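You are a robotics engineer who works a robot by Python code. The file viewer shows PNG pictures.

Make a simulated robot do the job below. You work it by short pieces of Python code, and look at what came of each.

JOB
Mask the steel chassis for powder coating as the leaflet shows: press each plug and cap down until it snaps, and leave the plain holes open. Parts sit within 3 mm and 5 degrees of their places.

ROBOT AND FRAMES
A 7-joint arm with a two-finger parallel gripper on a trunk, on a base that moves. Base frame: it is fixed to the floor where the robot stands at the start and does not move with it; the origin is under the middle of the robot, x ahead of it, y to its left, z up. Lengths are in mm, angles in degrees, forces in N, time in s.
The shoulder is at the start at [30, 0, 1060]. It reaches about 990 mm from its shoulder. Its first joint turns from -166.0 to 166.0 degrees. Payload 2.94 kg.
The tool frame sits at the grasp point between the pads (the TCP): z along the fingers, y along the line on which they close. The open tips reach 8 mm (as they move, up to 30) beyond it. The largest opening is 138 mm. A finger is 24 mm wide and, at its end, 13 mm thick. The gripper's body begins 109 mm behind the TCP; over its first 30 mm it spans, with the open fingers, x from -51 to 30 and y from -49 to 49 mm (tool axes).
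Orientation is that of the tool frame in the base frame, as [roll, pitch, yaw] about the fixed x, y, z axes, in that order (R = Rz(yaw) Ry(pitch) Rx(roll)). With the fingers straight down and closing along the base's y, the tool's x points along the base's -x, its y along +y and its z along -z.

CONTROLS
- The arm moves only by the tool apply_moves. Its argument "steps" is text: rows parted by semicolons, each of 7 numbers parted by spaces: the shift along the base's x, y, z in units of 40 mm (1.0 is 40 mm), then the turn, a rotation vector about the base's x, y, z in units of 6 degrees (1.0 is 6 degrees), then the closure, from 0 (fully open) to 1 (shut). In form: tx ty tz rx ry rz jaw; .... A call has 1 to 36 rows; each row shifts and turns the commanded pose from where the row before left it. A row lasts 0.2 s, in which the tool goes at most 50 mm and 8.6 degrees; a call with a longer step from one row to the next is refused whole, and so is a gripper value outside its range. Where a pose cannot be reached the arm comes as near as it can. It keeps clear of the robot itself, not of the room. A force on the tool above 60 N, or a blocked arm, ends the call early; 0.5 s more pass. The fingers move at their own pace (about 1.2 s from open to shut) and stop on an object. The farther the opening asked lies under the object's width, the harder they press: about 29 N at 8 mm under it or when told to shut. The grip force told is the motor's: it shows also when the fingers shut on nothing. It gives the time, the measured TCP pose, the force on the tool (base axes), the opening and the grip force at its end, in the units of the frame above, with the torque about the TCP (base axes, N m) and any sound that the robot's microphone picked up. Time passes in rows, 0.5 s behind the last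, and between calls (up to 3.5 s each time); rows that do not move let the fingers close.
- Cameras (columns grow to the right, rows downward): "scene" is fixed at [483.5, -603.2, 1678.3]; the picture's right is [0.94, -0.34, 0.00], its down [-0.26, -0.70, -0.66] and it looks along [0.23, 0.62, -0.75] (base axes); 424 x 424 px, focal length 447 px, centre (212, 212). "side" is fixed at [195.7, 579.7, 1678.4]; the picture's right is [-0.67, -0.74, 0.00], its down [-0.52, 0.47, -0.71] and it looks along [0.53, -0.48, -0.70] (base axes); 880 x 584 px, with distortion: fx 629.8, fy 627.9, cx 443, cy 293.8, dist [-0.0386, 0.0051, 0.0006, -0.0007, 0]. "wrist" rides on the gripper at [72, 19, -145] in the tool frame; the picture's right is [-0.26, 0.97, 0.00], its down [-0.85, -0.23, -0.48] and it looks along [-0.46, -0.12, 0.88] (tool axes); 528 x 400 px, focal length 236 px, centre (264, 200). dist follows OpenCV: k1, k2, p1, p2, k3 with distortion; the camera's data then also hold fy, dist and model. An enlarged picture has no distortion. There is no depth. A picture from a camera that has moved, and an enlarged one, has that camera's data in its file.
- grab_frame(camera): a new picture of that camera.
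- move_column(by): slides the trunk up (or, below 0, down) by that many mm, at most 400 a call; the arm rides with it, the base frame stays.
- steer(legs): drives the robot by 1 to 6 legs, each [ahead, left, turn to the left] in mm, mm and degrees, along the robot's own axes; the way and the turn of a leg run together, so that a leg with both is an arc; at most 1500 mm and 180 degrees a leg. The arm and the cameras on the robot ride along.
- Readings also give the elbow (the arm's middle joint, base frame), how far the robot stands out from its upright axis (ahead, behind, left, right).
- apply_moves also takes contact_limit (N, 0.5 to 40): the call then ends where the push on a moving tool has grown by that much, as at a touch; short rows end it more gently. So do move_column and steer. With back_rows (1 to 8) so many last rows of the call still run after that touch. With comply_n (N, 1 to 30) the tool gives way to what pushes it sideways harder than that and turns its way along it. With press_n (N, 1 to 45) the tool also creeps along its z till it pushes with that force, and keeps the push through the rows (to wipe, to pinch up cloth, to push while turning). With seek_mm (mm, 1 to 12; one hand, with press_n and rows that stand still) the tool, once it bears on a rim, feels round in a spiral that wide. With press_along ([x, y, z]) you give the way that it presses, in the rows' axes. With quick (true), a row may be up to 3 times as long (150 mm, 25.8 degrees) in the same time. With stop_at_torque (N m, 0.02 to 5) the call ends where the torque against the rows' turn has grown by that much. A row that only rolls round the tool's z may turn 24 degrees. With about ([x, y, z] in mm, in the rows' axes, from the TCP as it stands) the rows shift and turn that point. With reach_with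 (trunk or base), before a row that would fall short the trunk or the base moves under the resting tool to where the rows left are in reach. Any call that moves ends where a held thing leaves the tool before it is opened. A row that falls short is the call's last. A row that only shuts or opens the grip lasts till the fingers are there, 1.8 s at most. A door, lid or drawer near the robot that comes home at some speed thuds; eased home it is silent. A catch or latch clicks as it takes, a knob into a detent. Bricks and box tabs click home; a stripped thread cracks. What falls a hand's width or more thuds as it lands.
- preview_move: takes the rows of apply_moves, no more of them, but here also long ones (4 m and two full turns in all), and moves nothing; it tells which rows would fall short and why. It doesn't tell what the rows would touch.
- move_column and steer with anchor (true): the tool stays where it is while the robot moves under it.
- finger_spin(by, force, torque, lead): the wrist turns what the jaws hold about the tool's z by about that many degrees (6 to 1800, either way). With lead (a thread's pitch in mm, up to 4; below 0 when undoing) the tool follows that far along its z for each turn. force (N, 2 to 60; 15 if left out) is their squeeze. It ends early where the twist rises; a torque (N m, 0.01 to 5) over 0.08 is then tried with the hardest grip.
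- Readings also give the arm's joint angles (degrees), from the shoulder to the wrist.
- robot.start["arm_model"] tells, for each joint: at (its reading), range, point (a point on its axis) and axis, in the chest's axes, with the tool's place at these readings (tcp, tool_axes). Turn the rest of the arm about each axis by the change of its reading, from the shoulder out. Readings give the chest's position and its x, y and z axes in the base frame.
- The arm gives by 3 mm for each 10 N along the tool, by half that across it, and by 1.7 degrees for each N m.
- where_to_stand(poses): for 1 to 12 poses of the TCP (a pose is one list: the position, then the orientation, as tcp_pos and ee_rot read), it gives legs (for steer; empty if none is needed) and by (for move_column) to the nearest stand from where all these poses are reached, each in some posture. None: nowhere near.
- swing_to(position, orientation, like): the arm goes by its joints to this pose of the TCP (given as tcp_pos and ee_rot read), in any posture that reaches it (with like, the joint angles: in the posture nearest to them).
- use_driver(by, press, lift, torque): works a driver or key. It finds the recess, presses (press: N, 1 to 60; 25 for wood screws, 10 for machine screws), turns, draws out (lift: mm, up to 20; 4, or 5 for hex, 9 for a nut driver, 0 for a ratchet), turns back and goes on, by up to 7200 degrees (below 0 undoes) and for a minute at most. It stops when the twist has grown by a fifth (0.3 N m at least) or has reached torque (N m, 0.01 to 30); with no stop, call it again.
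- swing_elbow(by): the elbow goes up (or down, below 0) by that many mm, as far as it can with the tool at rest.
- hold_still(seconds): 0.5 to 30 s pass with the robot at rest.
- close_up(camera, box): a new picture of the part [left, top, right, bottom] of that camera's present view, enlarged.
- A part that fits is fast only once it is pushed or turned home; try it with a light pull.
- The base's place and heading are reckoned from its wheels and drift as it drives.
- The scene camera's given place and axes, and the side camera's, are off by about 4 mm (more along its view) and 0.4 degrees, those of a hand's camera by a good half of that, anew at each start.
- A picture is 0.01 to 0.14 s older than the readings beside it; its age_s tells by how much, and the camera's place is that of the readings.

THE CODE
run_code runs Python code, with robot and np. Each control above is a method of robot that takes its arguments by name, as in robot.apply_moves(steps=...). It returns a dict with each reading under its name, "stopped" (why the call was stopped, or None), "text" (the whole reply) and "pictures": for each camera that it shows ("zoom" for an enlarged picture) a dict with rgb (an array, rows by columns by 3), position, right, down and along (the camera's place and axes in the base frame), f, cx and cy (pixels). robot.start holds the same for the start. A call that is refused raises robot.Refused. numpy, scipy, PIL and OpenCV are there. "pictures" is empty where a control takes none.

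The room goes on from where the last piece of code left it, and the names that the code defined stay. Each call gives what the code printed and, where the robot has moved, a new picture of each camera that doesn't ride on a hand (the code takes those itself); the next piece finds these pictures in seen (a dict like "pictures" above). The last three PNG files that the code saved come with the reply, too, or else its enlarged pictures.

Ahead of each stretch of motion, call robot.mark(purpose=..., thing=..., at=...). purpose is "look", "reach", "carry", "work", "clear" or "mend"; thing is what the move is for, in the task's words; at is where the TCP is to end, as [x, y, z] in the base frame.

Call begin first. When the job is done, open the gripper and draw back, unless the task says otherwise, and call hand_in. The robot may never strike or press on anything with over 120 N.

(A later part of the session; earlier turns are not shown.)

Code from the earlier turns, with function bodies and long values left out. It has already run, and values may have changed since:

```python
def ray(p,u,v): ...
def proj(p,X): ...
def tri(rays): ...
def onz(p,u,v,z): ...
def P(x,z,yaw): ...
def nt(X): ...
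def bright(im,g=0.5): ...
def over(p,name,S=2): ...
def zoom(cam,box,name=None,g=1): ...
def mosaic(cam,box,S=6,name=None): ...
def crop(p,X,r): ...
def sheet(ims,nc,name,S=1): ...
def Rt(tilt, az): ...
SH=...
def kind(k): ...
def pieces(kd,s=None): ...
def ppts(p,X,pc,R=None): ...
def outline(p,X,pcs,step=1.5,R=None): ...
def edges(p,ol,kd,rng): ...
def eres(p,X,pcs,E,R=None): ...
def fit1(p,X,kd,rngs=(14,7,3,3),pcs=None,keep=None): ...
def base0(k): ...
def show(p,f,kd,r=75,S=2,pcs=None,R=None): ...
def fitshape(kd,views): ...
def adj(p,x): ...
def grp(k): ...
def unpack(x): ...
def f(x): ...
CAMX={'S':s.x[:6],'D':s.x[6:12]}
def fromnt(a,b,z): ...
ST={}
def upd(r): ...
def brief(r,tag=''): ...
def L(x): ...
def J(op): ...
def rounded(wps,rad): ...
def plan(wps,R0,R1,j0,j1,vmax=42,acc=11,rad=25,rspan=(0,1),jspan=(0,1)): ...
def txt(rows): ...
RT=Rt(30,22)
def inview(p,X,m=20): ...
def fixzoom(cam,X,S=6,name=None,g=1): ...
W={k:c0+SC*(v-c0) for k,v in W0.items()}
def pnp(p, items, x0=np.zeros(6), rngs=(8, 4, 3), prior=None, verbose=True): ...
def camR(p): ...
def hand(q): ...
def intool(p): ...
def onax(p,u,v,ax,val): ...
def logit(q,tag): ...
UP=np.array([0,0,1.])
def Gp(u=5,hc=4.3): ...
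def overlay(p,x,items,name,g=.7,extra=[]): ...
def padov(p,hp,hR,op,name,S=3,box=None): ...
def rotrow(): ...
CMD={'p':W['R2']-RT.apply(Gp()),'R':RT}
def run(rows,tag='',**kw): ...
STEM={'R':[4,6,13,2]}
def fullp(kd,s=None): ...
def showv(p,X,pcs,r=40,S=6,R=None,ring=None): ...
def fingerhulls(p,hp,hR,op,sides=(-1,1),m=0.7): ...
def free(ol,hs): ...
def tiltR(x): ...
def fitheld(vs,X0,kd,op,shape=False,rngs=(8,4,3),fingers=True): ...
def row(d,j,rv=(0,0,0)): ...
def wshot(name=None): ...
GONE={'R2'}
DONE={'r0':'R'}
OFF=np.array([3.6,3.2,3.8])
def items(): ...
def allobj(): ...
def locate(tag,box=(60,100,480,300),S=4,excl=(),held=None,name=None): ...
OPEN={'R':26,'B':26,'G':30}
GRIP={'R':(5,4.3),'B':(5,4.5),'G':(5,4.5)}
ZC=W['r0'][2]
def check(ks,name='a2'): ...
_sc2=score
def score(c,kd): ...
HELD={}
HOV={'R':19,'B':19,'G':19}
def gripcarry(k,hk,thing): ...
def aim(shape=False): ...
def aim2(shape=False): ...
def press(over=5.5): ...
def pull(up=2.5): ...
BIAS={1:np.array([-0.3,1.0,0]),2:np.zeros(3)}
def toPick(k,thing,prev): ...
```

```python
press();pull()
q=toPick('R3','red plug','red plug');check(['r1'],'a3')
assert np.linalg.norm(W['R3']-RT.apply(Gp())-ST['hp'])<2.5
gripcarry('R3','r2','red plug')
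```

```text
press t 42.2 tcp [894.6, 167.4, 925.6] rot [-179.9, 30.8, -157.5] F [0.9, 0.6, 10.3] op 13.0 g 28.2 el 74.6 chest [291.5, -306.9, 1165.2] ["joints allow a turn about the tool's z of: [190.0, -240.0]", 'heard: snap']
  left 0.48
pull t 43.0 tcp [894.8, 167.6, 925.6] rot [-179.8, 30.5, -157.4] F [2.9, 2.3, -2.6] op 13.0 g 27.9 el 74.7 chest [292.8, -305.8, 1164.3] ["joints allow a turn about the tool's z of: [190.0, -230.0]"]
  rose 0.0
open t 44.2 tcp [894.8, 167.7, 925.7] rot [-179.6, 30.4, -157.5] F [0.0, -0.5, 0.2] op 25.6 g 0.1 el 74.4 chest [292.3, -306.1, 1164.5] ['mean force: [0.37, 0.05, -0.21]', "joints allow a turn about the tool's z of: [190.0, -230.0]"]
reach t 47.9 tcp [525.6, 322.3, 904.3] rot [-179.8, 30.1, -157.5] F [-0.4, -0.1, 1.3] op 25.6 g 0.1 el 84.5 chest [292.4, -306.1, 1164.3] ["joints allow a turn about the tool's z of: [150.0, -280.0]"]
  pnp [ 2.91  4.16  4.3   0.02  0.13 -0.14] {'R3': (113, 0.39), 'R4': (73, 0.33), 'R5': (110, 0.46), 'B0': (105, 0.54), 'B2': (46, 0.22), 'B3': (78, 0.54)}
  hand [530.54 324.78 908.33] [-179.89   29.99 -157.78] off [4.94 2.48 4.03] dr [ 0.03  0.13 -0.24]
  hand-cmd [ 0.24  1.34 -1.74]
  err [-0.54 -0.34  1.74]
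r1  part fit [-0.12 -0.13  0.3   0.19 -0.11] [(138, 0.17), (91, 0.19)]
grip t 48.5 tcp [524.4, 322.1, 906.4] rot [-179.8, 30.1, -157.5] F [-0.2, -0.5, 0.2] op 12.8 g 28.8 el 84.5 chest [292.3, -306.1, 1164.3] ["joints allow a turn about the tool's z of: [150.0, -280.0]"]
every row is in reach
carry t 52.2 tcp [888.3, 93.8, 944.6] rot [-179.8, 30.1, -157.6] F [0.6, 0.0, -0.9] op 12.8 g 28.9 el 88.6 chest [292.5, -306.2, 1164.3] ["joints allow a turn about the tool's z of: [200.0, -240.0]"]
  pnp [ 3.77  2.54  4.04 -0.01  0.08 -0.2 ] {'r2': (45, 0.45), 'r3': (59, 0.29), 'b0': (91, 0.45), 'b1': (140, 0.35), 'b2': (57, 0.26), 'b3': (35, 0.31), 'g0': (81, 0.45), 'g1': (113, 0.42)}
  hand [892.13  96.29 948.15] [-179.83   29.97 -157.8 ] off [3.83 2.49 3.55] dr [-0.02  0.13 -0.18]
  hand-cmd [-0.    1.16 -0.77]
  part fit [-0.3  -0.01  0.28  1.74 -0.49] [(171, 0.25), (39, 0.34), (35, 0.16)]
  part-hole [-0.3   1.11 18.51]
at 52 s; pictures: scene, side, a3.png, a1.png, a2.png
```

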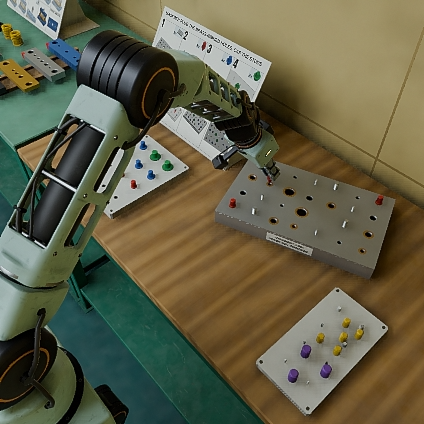

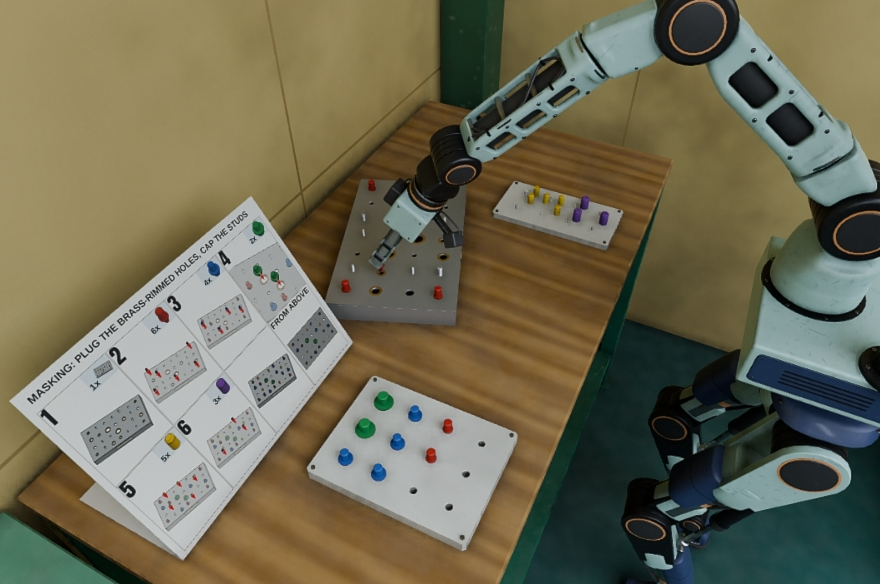

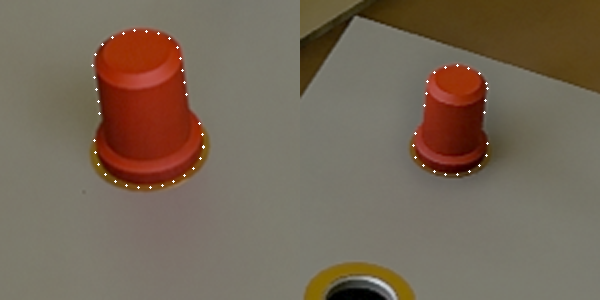

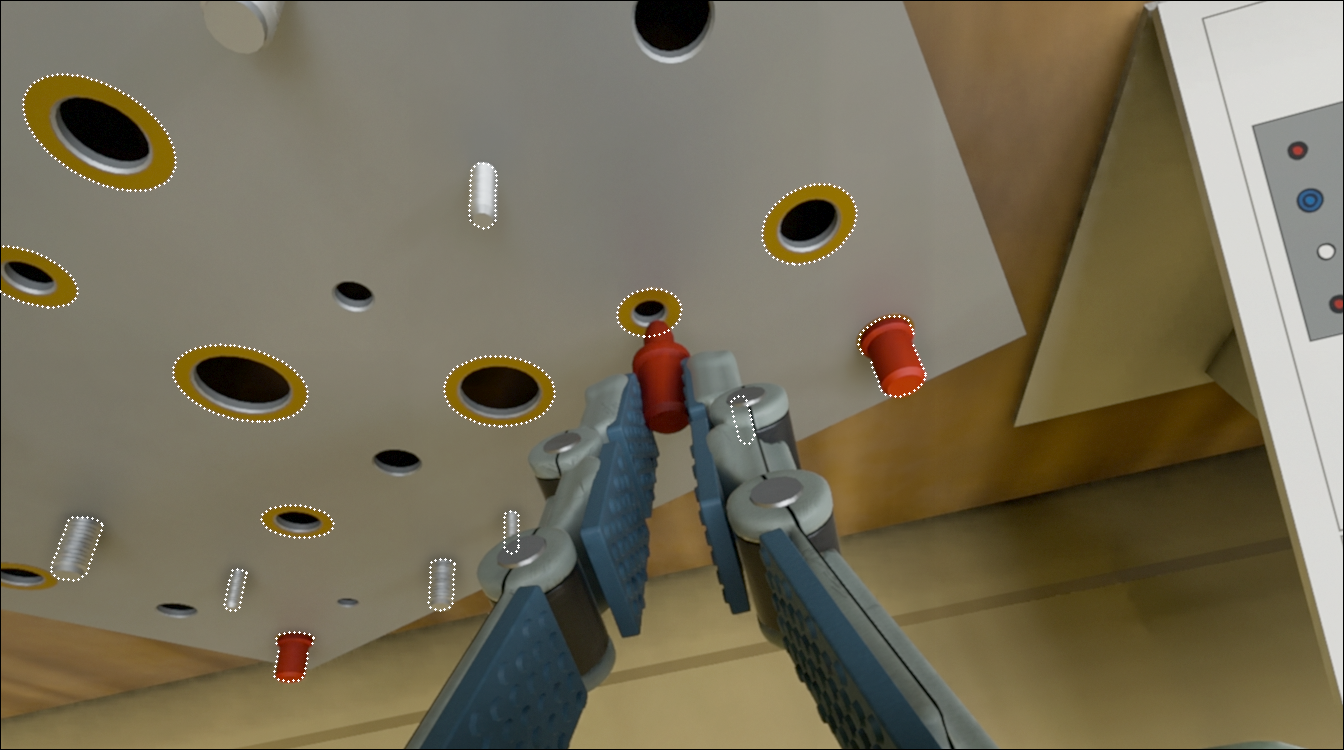

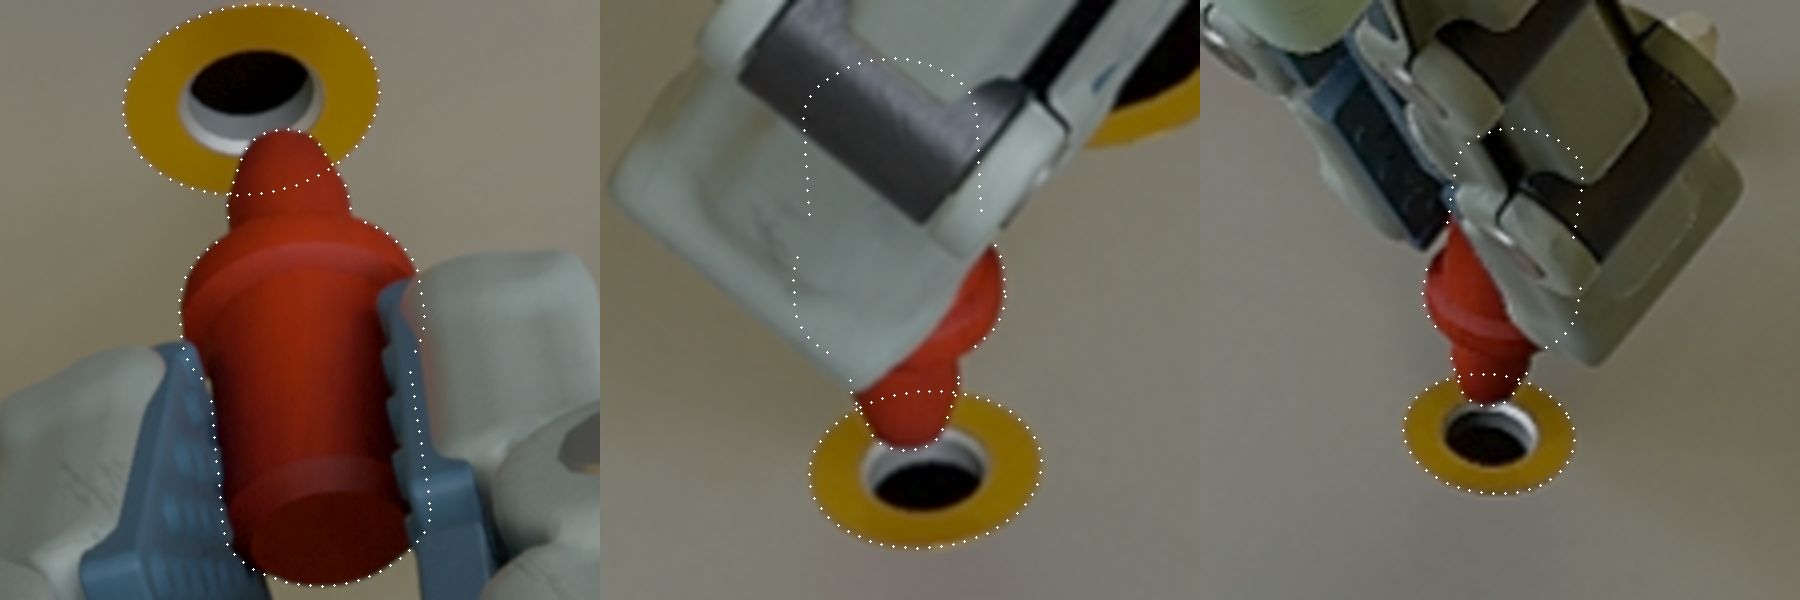

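```python
CMD['p']=CMD['p']+0.8*(ST['hp']-CMD['p']);BIAS[1]=np.array([0,0.4,-0.4])
_locate=locate
def locate(*a,**k):
    q=_locate(*a,**k);CMD['p']=CMD['p']+0.6*(ST['hp']-CMD['p']);return q
NAME={'R':'red plug','B':'blue plug','G':'green plug','CY':'yellow cap','CP':'purple cap'}
def cycle(k,hk,over=5.5):
    press(over);pull();last=HELD['hk']
    toPick(k,NAME[kind(k)],HELD['thing']);check([last],'a3')
    assert np.linalg.norm(W[k]-RT.apply(Gp(*GRIP[kind(k)]))-ST['hp'])<3
    gripcarry(k,hk,NAME[kind(k)])
    import os;os.replace('a1.png','last_view.img')
cycle('R4','r4')
```

```text
press t 53.6 tcp [888.3, 91.7, 926.6] rot [-179.9, 30.6, -157.5] F [-1.6, -1.6, 11.8] op 12.8 g 28.5 el 88.9 chest [290.6, -307.6, 1165.4] ["joints allow a turn about the tool's z of: [200.0, -240.0]", 'heard: snap']
  left 0.51
pull t 54.4 tcp [888.6, 91.9, 926.7] rot [-179.8, 30.0, -157.6] F [0.5, 0.5, -2.1] op 12.8 g 29.3 el 88.8 chest [292.0, -306.0, 1163.5] ["joints allow a turn about the tool's z of: [200.0, -240.0]"]
  rose 0.1
open t 54.9 tcp [888.7, 92.5, 927.6] rot [-179.8, 30.0, -157.6] F [-0.2, 0.7, 0.1] op 25.6 g 0.2 el 88.7 chest [291.8, -306.1, 1163.7] ['mean force: [0.38, 0.35, -0.49]', "joints allow a turn about the tool's z of: [200.0, -240.0]"]
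reach t 58.3 tcp [545.9, 269.9, 905.6] rot [-179.8, 30.2, -157.6] F [0.0, 0.9, 0.5] op 25.6 g 0.1 el 96.3 chest [291.8, -306.2, 1163.8] ["joints allow a turn about the tool's z of: [160.0, -280.0]"]
  pnp [ 2.27  3.53  4.39 -0.08  0.18 -0.17] {'R4': (113, 0.4), 'R5': (74, 0.27), 'B1': (106, 0.54), 'G0': (75, 0.52)}
  hand [550.24 273.78 909.48] [-179.86   29.97 -157.86] off [4.34 3.88 3.88] dr [-0.04  0.23 -0.23]
  hand-cmd [-0.23  0.78 -0.99]
  err [ 0.23 -0.38  0.59]
r2  part fit [ 0.02 -0.1   0.27  0.44  0.2 ] [(135, 0.21), (95, 0.18)]
grip t 59.3 tcp [547.5, 269.6, 905.7] rot [-179.8, 30.3, -157.5] F [0.7, 0.7, -0.2] op 12.9 g 29.5 el 96.4 chest [291.8, -306.1, 1163.8] ["joints allow a turn about the tool's z of: [160.0, -280.0]"]
every row is in reach
carry t 63.9 tcp [992.3, -168.6, 946.0] rot [-179.8, 30.3, -157.5] F [-0.6, 0.6, -0.5] op 12.9 g 29.3 el 90.0 chest [291.8, -306.1, 1163.5] ["joints allow a turn about the tool's z of: [240.0, -210.0]"]
  pnp [ 3.45  2.35  5.13  0.04  0.08 -0.24] {'r4': (46, 0.42), 'b2': (69, 0.37), 'g1': (98, 0.23)}
  hand [ 995.51 -165.67  948.91] [-179.88   30.1  -157.74] off [3.21 2.93 2.91] dr [-0.01  0.22 -0.19]
  hand-cmd [ 0.3  -0.11 -0.01]
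  part fit [-0.37 -0.48  0.36  0.11 -1.36] [(174, 0.3), (37, 0.32), (39, 0.26)]
  part-hole [-0.02 -0.53 19.36]
at 64 s; pictures: scene, side, a3.png, a2.png
```

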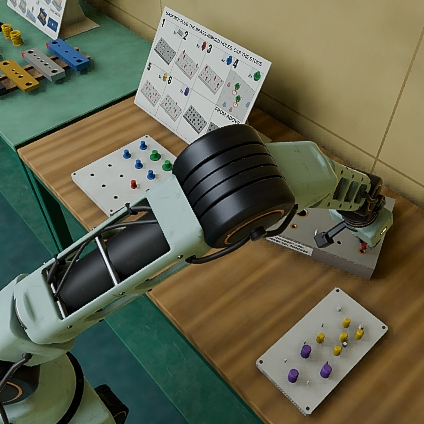

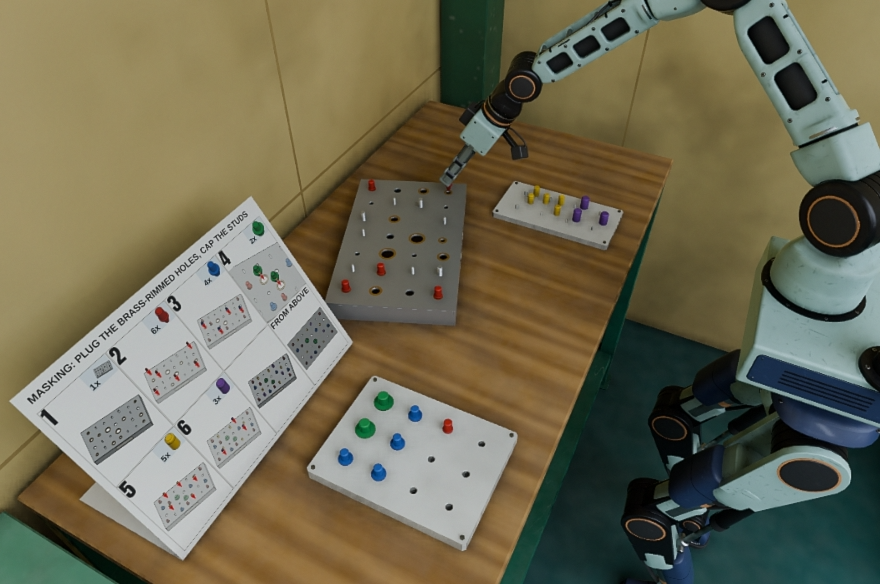

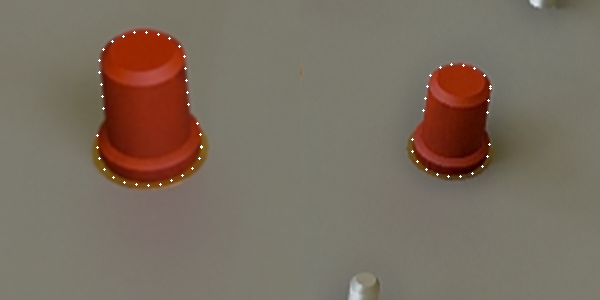

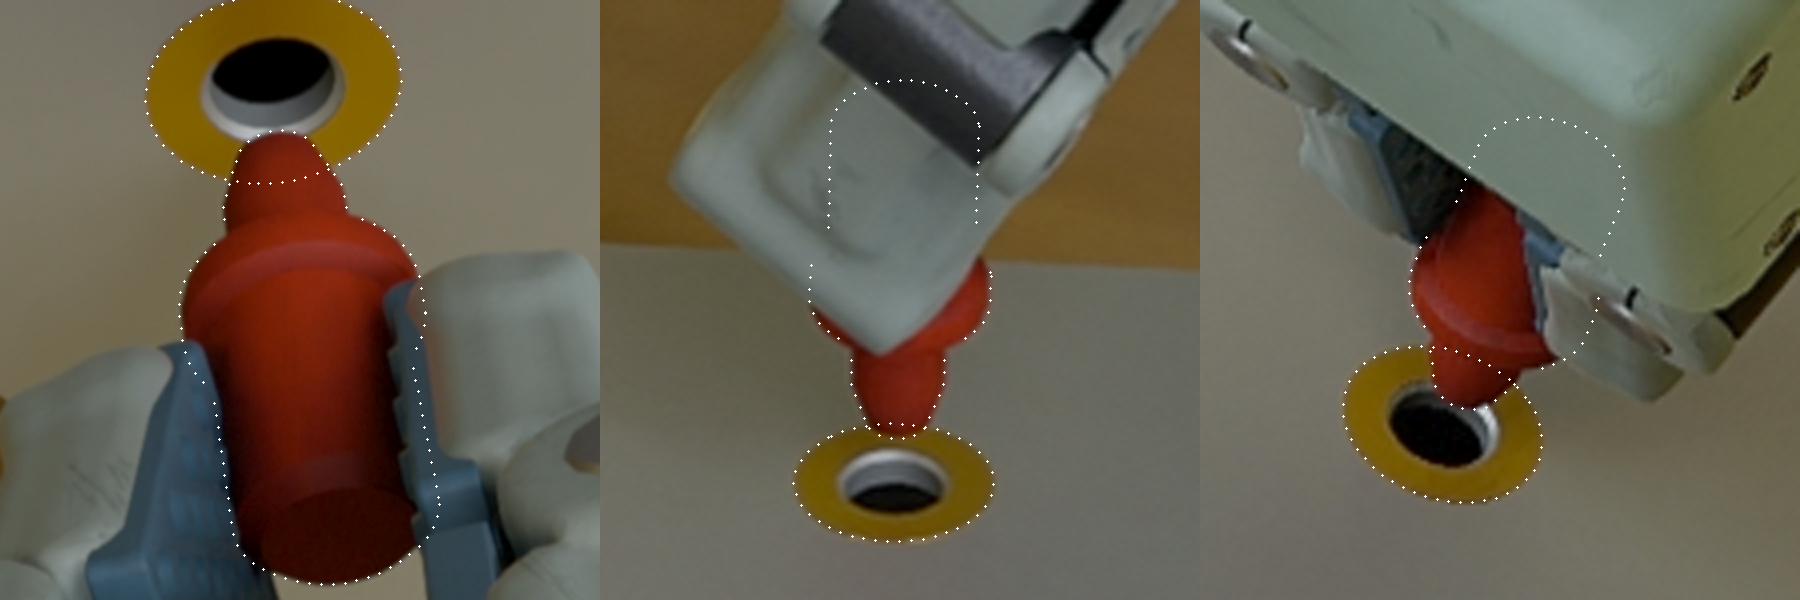

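```python
cycle('R5','r3')
```

```text
press t 65.5 tcp [989.9, -168.4, 926.3] rot [-179.8, 30.6, -157.5] F [-0.9, -0.8, 10.9] op 12.9 g 29.0 el 90.2 chest [289.8, -307.3, 1165.4] ["joints allow a turn about the tool's z of: [240.0, -210.0]", 'heard: snap']
  left -0.34
pull t 66.1 tcp [990.1, -168.3, 926.4] rot [-179.8, 30.3, -157.5] F [2.9, 0.4, -2.0] op 12.9 g 28.7 el 90.4 chest [292.4, -307.0, 1164.6] ["joints allow a turn about the tool's z of: [240.0, -210.0]"]
  rose 0.1
open t 66.9 tcp [989.8, -167.7, 927.9] rot [-179.8, 30.3, -157.5] F [0.6, -1.1, -0.1] op 25.8 g 0.0 el 90.5 chest [291.9, -307.0, 1164.9] ['mean force: [0.9, -0.15, -0.64]', "joints allow a turn about the tool's z of: [240.0, -210.0]"]
reach t 71.3 tcp [565.7, 219.1, 905.3] rot [-179.6, 30.3, -157.5] F [-0.1, 0.3, -0.6] op 25.8 g 0.0 el 106.8 chest [292.0, -306.9, 1165.0] ["joints allow a turn about the tool's z of: [170.0, -290.0]"]
  pnp [ 2.87  3.35  2.73 -0.06  0.1  -0.12] {'R5': (112, 0.41), 'B0': (121, 0.36), 'B2': (104, 0.46), 'B3': (48, 0.31), 'G1': (71, 0.44)}
  hand [569.92 221.82 909.37] [-179.73   30.1  -157.84] off [4.22 2.72 4.07] dr [ 0.03  0.23 -0.27]
  hand-cmd [-1.   -0.14 -1.1 ]
  err [1.   0.54 0.7 ]
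r4  part fit [-0.48 -0.17  0.39  0.24 -0.61] [(118, 0.3), (111, 0.19)]
grip t 72.0 tcp [565.1, 219.1, 906.4] rot [-179.7, 30.4, -157.5] F [0.3, -0.2, 0.3] op 12.9 g 28.8 el 106.7 chest [292.0, -307.0, 1165.0] ["joints allow a turn about the tool's z of: [170.0, -290.0]"]
every row is in reach
carry t 75.7 tcp [881.6, -54.0, 944.9] rot [-179.7, 30.4, -157.5] F [-0.3, -0.5, -0.4] op 12.9 g 29.3 el 107.6 chest [291.9, -307.0, 1164.8] ["joints allow a turn about the tool's z of: [230.0, -240.0]"]
  pnp [ 3.09  3.7   3.81 -0.11  0.07 -0.22] {'r3': (45, 0.33), 'b0': (80, 0.35), 'b1': (95, 0.43), 'b2': (36, 0.17), 'b3': (15, 0.03), 'g0': (80, 0.44)}
  hand [884.62 -50.75 949.05] [-179.71   30.1  -157.78] off [3.02 3.25 4.15] dr [-0.11  0.28 -0.28]
  hand-cmd [-0.9  -0.45  0.14]
  part fit [ 0.08  0.23 -0.29  1.61 -0.46] [(172, 0.3), (23, 0.18), (26, 0.21)]
  part-hole [-0.82 -0.23 18.84]
at 76 s; pictures: scene, side, a3.png, a2.png
```

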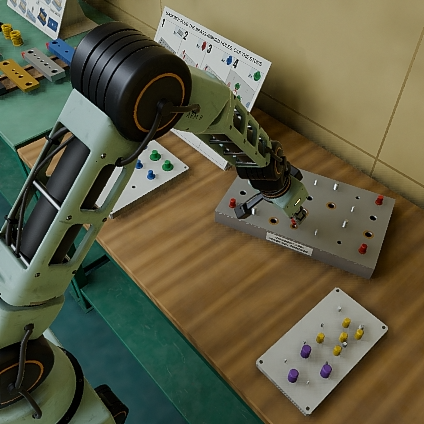

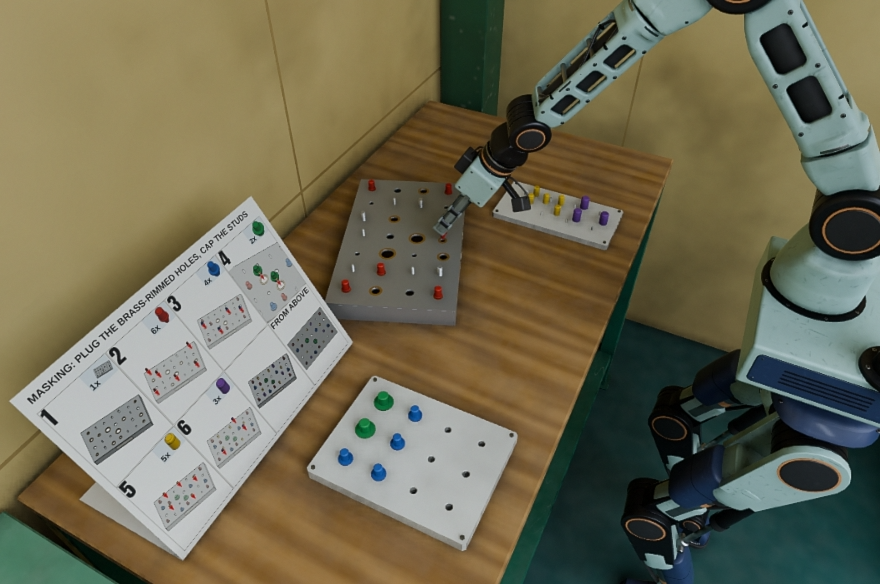

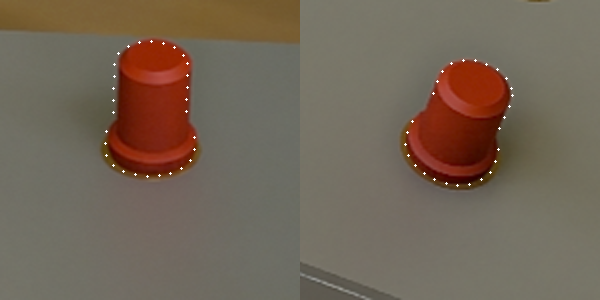

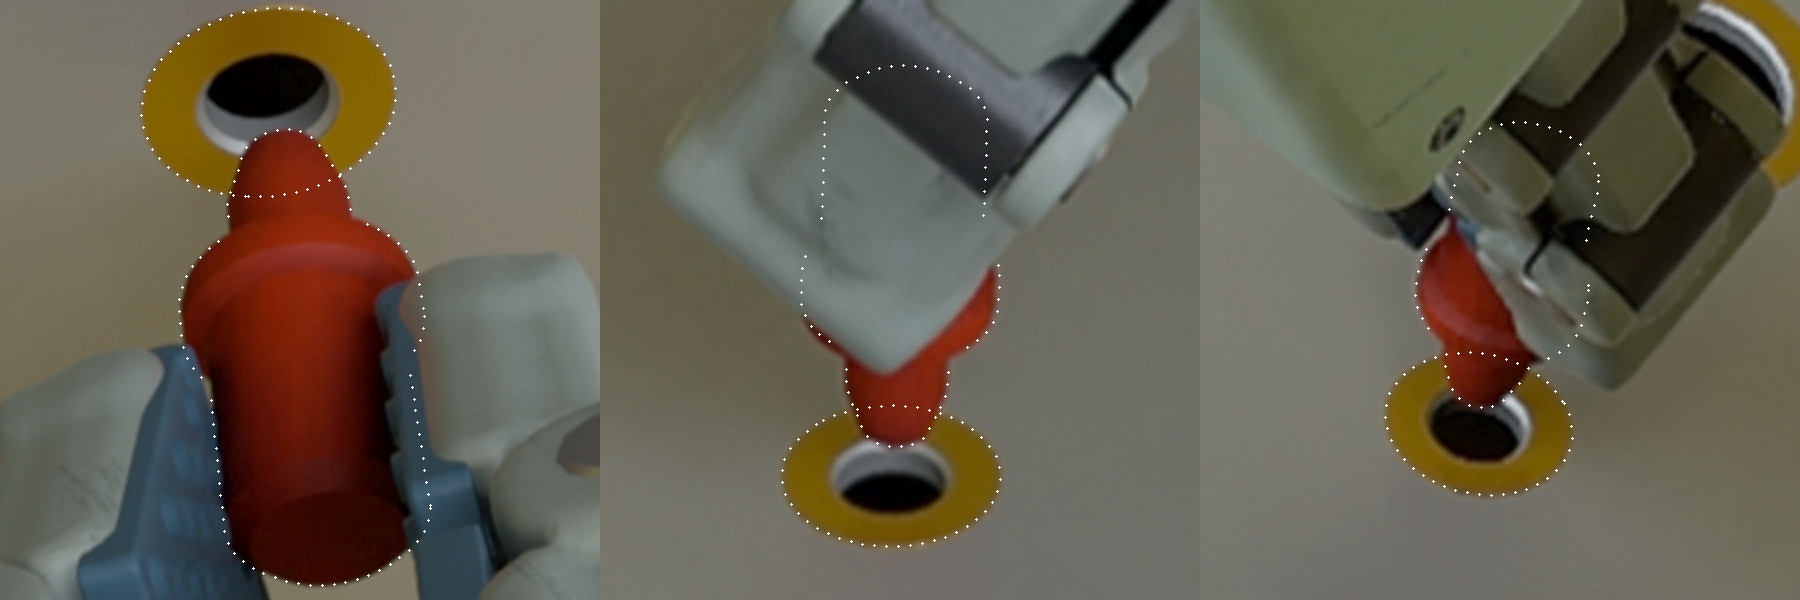

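```python
STEM['B']=[7.1,8.7,13,5.6];STEM['G']=[11.6,8.7,13,10];HOV.update(B=22,G=22)
cycle('B2','b3')
```

```text
press t 77.3 tcp [881.6, -51.8, 926.3] rot [-179.7, 30.8, -157.6] F [-2.2, -1.0, 11.4] op 12.9 g 29.0 el 107.6 chest [290.3, -308.4, 1164.7] ["joints allow a turn about the tool's z of: [240.0, -240.0]", 'heard: snap']
  left 0.24
pull t 77.9 tcp [881.8, -51.6, 926.5] rot [-179.6, 30.3, -157.5] F [1.0, 0.8, -3.3] op 12.9 g 28.5 el 107.5 chest [293.6, -305.6, 1163.6] ["joints allow a turn about the tool's z of: [240.0, -240.0]"]
  rose 0.2
open t 78.7 tcp [883.2, -53.3, 928.9] rot [-179.8, 30.2, -157.5] F [-0.2, 0.2, 0.2] op 25.4 g 0.0 el 107.5 chest [293.1, -305.9, 1163.8] ['mean force: [-0.2, 0.41, -1.19]', "joints allow a turn about the tool's z of: [240.0, -240.0]"]
reach t 82.2 tcp [618.8, 240.4, 907.3] rot [-179.8, 30.2, -157.5] F [-0.1, -0.2, 0.0] op 25.4 g 0.1 el 98.7 chest [293.1, -305.9, 1163.7] ["joints allow a turn about the tool's z of: [170.0, -280.0]"]
  pnp [ 3.96  3.77  3.58 -0.02  0.1  -0.21] {'B0': (158, 0.48), 'B1': (143, 0.46), 'B2': (128, 0.36), 'B3': (121, 0.59), 'G1': (105, 0.28)}
  hand [622.44 242.97 910.94] [-179.65   30.1  -157.79] off [3.64 2.57 3.64] dr [-0.16  0.05 -0.36]
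  hand-cmd [0.46 0.51 0.26]
  err [-0.46 -0.11 -0.66]
r3  part fit [0.44 0.07 0.49 0.5  1.78] [(129, 0.3), (103, 0.16)]
grip t 83.1 tcp [618.8, 240.6, 907.2] rot [-179.8, 30.2, -157.5] F [0.5, 0.2, 1.3] op 12.7 g 28.8 el 98.8 chest [293.2, -305.8, 1163.7] ["joints allow a turn about the tool's z of: [170.0, -280.0]"]
every row is in reach
carry t 87.4 tcp [1030.9, -132.6, 947.8] rot [-179.8, 30.2, -157.5] F [1.0, 0.4, 0.4] op 12.7 g 28.5 el 77.9 chest [291.6, -306.8, 1165.4] ["joints allow a turn about the tool's z of: [220.0, -200.0]"]
  pnp [ 2.1   3.14  3.26 -0.08  0.09 -0.19] {'b2': (88, 0.34), 'b3': (59, 0.36)}
  hand [1034.62 -129.68  952.46] [-179.73   30.17 -157.81] off [3.72 2.92 4.66] dr [-0.07  0.01 -0.35]
  hand-cmd [0.41 0.02 0.35]
  part fit [-0.36 -0.57 -0.35 -0.29 -0.24] [(188, 0.34), (59, 0.16), (53, 0.27)]
  part-hole [ 0.07 -0.48 22.01]
at 87 s; pictures: scene, side, a3.png, a2.png
```

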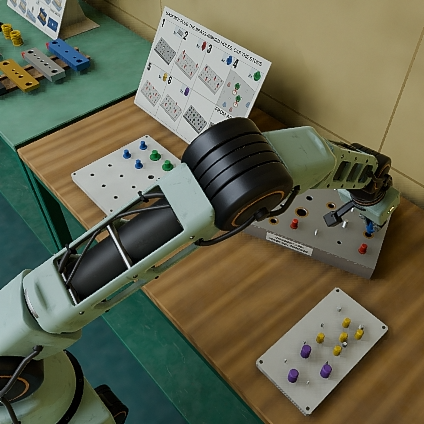

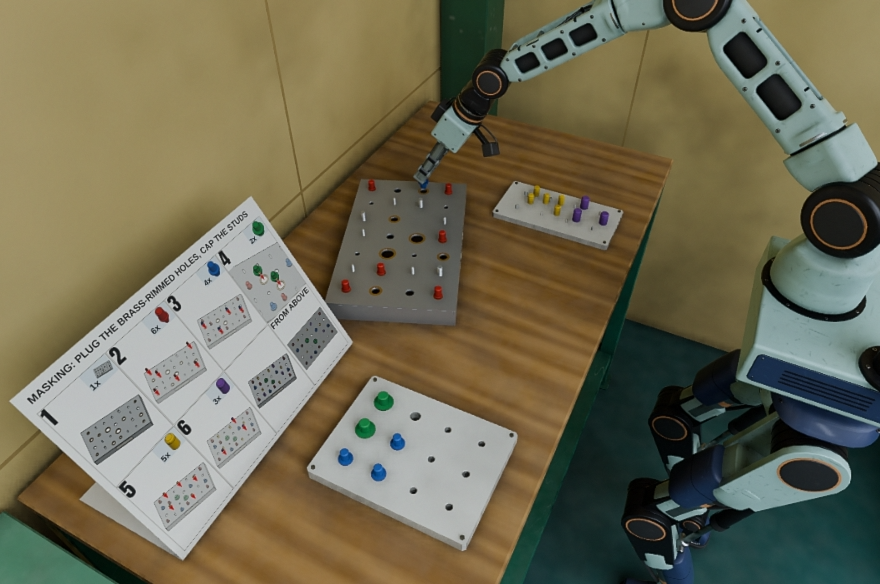

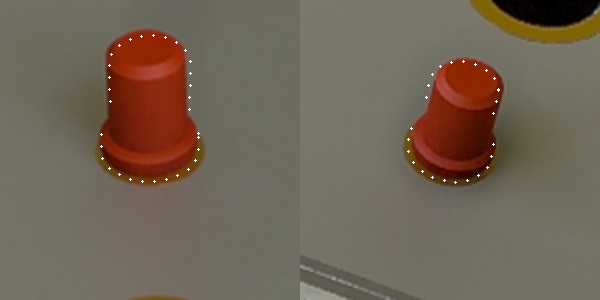

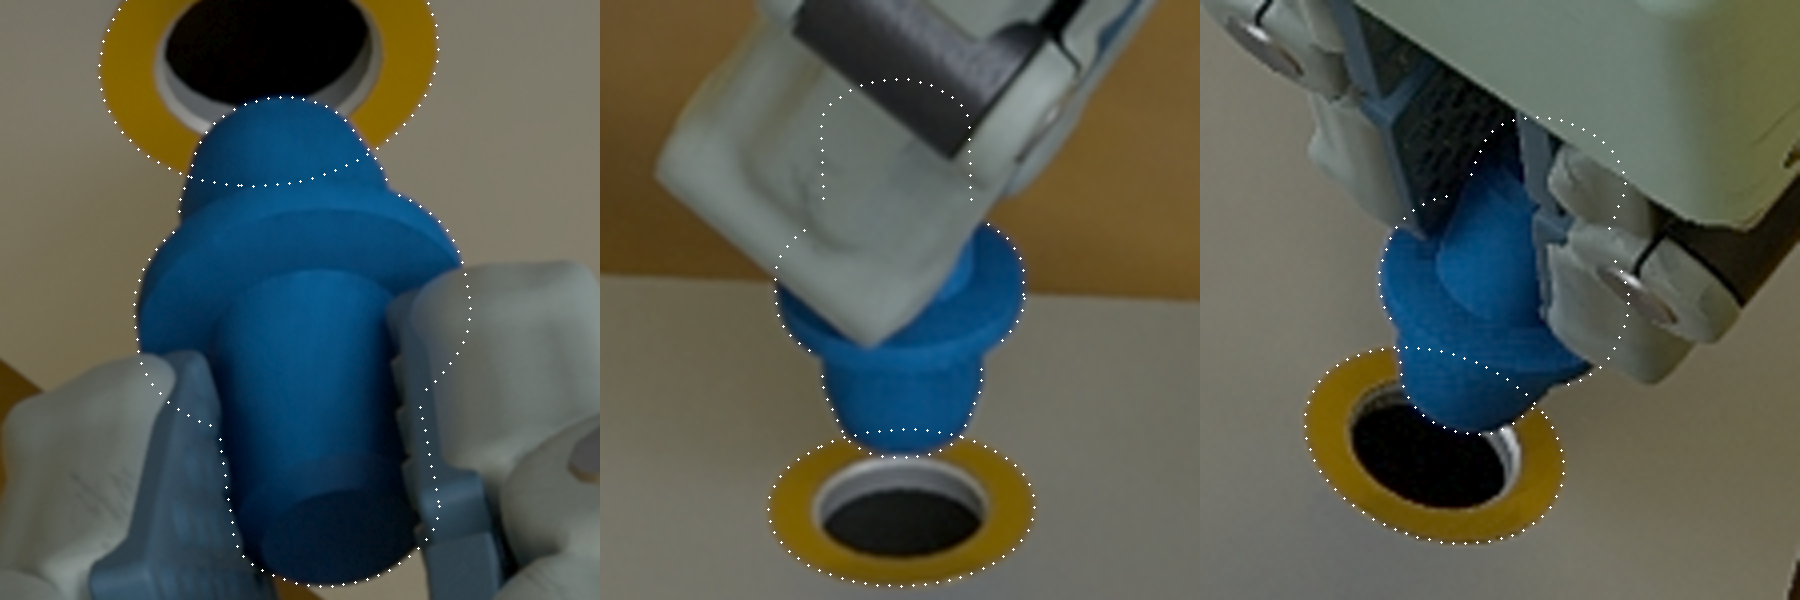

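```python
HOV.update(B=19,G=20)
cycle('B1','b2',6.5)
```

```text
press t 89.0 tcp [1029.8, -132.9, 927.4] rot [-179.6, 30.6, -157.4] F [-1.4, 0.1, 11.2] op 12.7 g 28.8 el 78.2 chest [289.9, -306.8, 1165.1] ["joints allow a turn about the tool's z of: [230.0, -200.0]", 'heard: snap']
  left 1.61
pull t 89.6 tcp [1030.1, -132.8, 927.4] rot [-179.6, 30.2, -157.5] F [1.6, 0.0, -1.2] op 12.7 g 28.7 el 78.1 chest [292.7, -306.5, 1164.0] ["joints allow a turn about the tool's z of: [230.0, -200.0]"]
pull t 89.9 tcp [1030.2, -132.7, 927.5] rot [-179.7, 30.1, -157.5] F [0.8, 0.9, -4.2] op 12.7 g 28.5 el 78.0 chest [292.8, -306.5, 1164.1] ["joints allow a turn about the tool's z of: [230.0, -200.0]"]
  rose 0.1
open t 91.3 tcp [1032.6, -131.7, 927.6] rot [-179.7, 30.1, -157.5] F [0.0, 0.0, 0.2] op 25.8 g 0.0 el 77.8 chest [292.3, -306.6, 1164.3] ['mean force: [-0.18, -0.35, -0.16]', "joints allow a turn about the tool's z of: [230.0, -200.0]"]
reach t 95.8 tcp [599.1, 290.6, 907.5] rot [-179.7, 30.1, -157.5] F [-0.6, -0.3, 0.8] op 25.8 g 0.1 el 88.5 chest [292.1, -306.9, 1166.2] ["joints allow a turn about the tool's z of: [160.0, -270.0]"]
  pnp [ 3.67  2.96  4.04 -0.12  0.07 -0.24] {'B0': (142, 0.43), 'B1': (123, 0.32), 'G0': (103, 0.33)}
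  hand [602.78 293.32 910.6 ] [-179.67   29.93 -157.78] off [3.68 2.72 3.1 ] dr [-0.09  0.15 -0.3 ]
  hand-cmd [ 1.25 -0.17 -0.07]
  err [-1.25  0.57 -0.33]
b3  part fit [-0.16 -0.02  0.56 -0.36 -0.43] [(139, 0.37), (132, 0.29)]
grip t 96.5 tcp [598.4, 290.6, 907.1] rot [-179.7, 30.1, -157.5] F [0.8, 0.7, 0.2] op 12.8 g 28.7 el 88.5 chest [292.1, -306.9, 1166.2] ["joints allow a turn about the tool's z of: [160.0, -270.0]"]
every row is in reach
carry t 100.5 tcp [996.3, -26.6, 945.1] rot [-179.7, 30.1, -157.5] F [-0.3, -0.4, 0.0] op 12.8 g 28.8 el 78.9 chest [291.6, -306.5, 1165.1] ["joints allow a turn about the tool's z of: [210.0, -210.0]"]
  pnp [ 4.16  3.25  3.83  0.07  0.29 -0.15] {'b2': (55, 0.5), 'g0': (125, 0.34), 'g1': (97, 0.29)}
  hand [999.93 -23.19 948.45] [-179.78   29.89 -157.8 ] off [3.63 3.41 3.35] dr [-0.02  0.22 -0.26]
  hand-cmd [-0.29 -0.47 -0.68]
  part fit [ 0.36 -0.39  0.96 -1.21 -0.1 ] [(179, 0.2), (52, 0.17), (51, 0.3)]
  part-hole [ 0.02 -0.81 19.28]
at 101 s; pictures: scene, side, a3.png, a2.png
```

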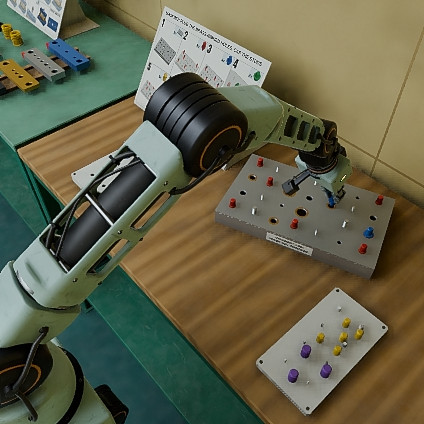

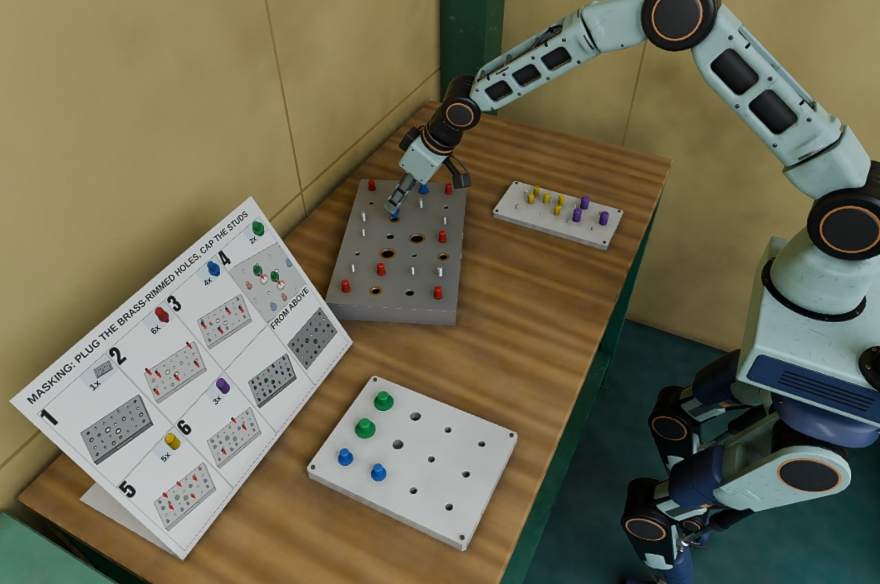

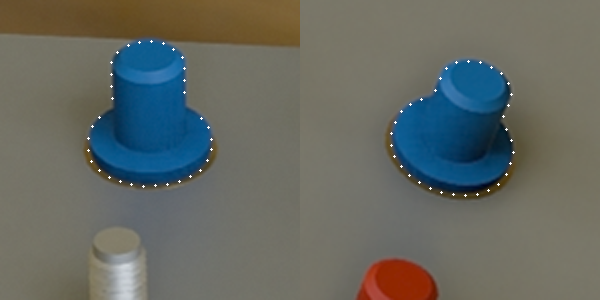

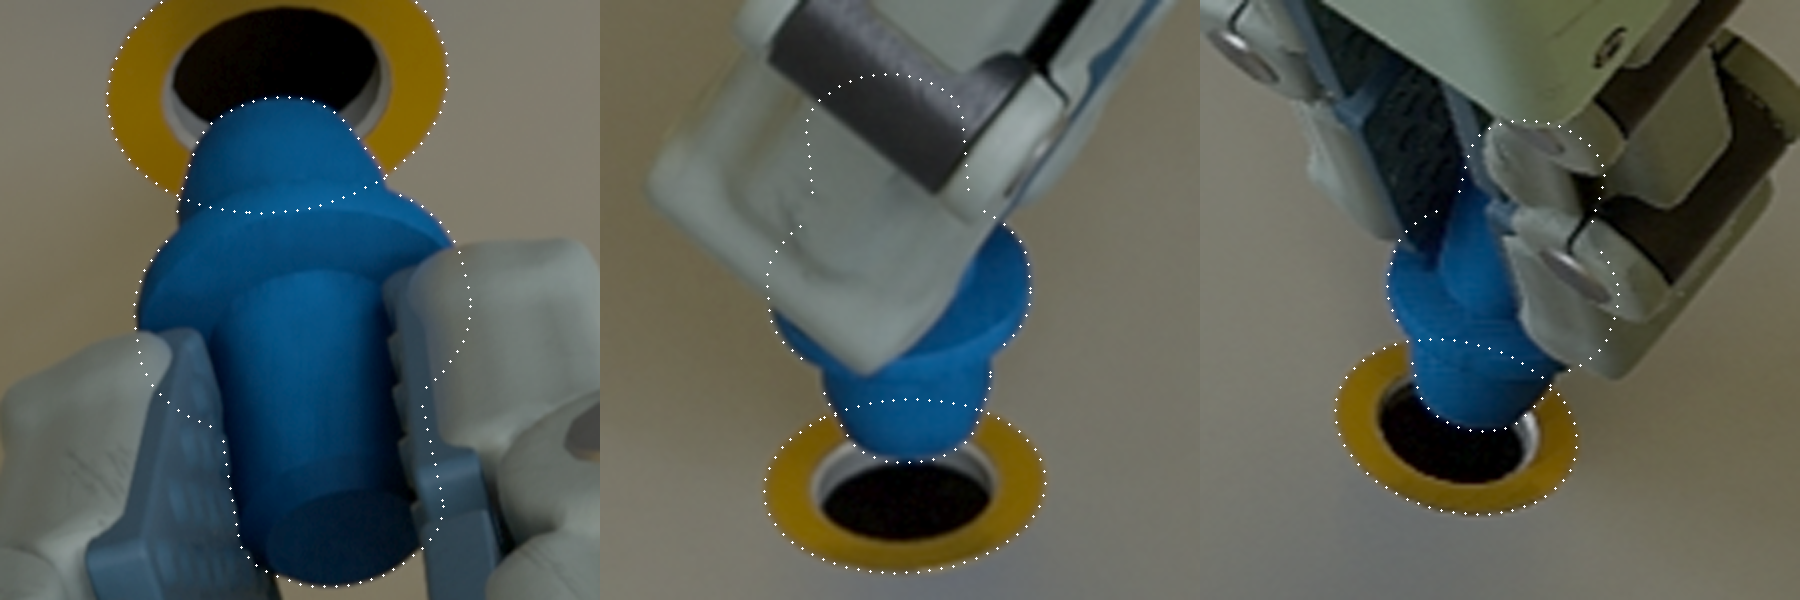

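```python
pull.__defaults__=(2.9,)
cycle('B0','b0',6.5)
```

```text
press t 102.1 tcp [996.4, -24.9, 925.3] rot [-179.8, 30.5, -157.6] F [-1.7, -1.1, 9.5] op 12.8 g 28.8 el 79.0 chest [291.2, -307.2, 1165.1] ["joints allow a turn about the tool's z of: [220.0, -220.0]", 'heard: snap']
  left -0.52
pull t 102.7 tcp [996.7, -24.9, 925.4] rot [-179.7, 30.1, -157.6] F [0.9, 1.9, -4.2] op 12.8 g 29.1 el 78.9 chest [292.4, -305.5, 1164.4] ["joints allow a turn about the tool's z of: [210.0, -220.0]"]
  rose 0.1
open t 103.7 tcp [996.9, -24.9, 925.6] rot [-179.7, 30.1, -157.6] F [0.0, -0.2, -0.7] op 25.7 g 0.1 el 78.7 chest [291.9, -305.7, 1164.7] ['mean force: [0.09, 0.09, -0.45]', "joints allow a turn about the tool's z of: [210.0, -220.0]"]
reach t 107.9 tcp [577.1, 341.1, 905.6] rot [-179.7, 30.1, -157.5] F [0.3, -0.5, -0.4] op 25.7 g 0.1 el 76.4 chest [291.5, -306.8, 1163.4] ["joints allow a turn about the tool's z of: [150.0, -270.0]"]
  pnp [ 3.37  3.07  4.14 -0.06  0.1  -0.18] {'B0': (122, 0.34), 'B3': (98, 0.49), 'G1': (59, 0.15)}
  hand [580.19 344.02 910.42] [-179.74   29.9  -157.76] off [3.09 2.92 4.82] dr [-0.05  0.19 -0.25]
  hand-cmd [-0.87 -0.49 -0.25]
  err [ 0.87  0.89 -0.15]
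b2  part fit [-0.    0.2   0.48 -0.72 -0.32] [(147, 0.26), (123, 0.26)]
grip t 108.6 tcp [576.1, 342.1, 905.4] rot [-179.7, 30.1, -157.6] F [-0.3, -0.3, -0.3] op 12.8 g 29.1 el 76.1 chest [291.6, -306.8, 1163.4] ["joints allow a turn about the tool's z of: [150.0, -270.0]"]
every row is in reach
carry t 111.7 tcp [858.0, 129.7, 944.5] rot [-179.8, 30.1, -157.6] F [-0.4, 0.2, -0.7] op 12.8 g 29.0 el 88.5 chest [291.7, -306.7, 1163.4] ["joints allow a turn about the tool's z of: [200.0, -240.0]"]
  pnp [ 3.72  3.45  4.09 -0.08  0.06 -0.23] {'b0': (57, 0.37), 'b1': (45, 0.18), 'g0': (88, 0.34), 'g1': (104, 0.38)}
  hand [862.08 132.61 948.28] [-179.7    29.99 -157.74] off [4.08 2.91 3.78] dr [-0.12  0.07 -0.19]
  hand-cmd [ 0.83  0.53 -0.85]
  part fit [-0.13 -0.15  0.48  0.51  0.56] [(189, 0.26), (54, 0.39), (45, 0.32)]
  part-hole [ 0.75  0.39 18.64]
at 112 s; pictures: scene, side, a3.png, a2.png
```

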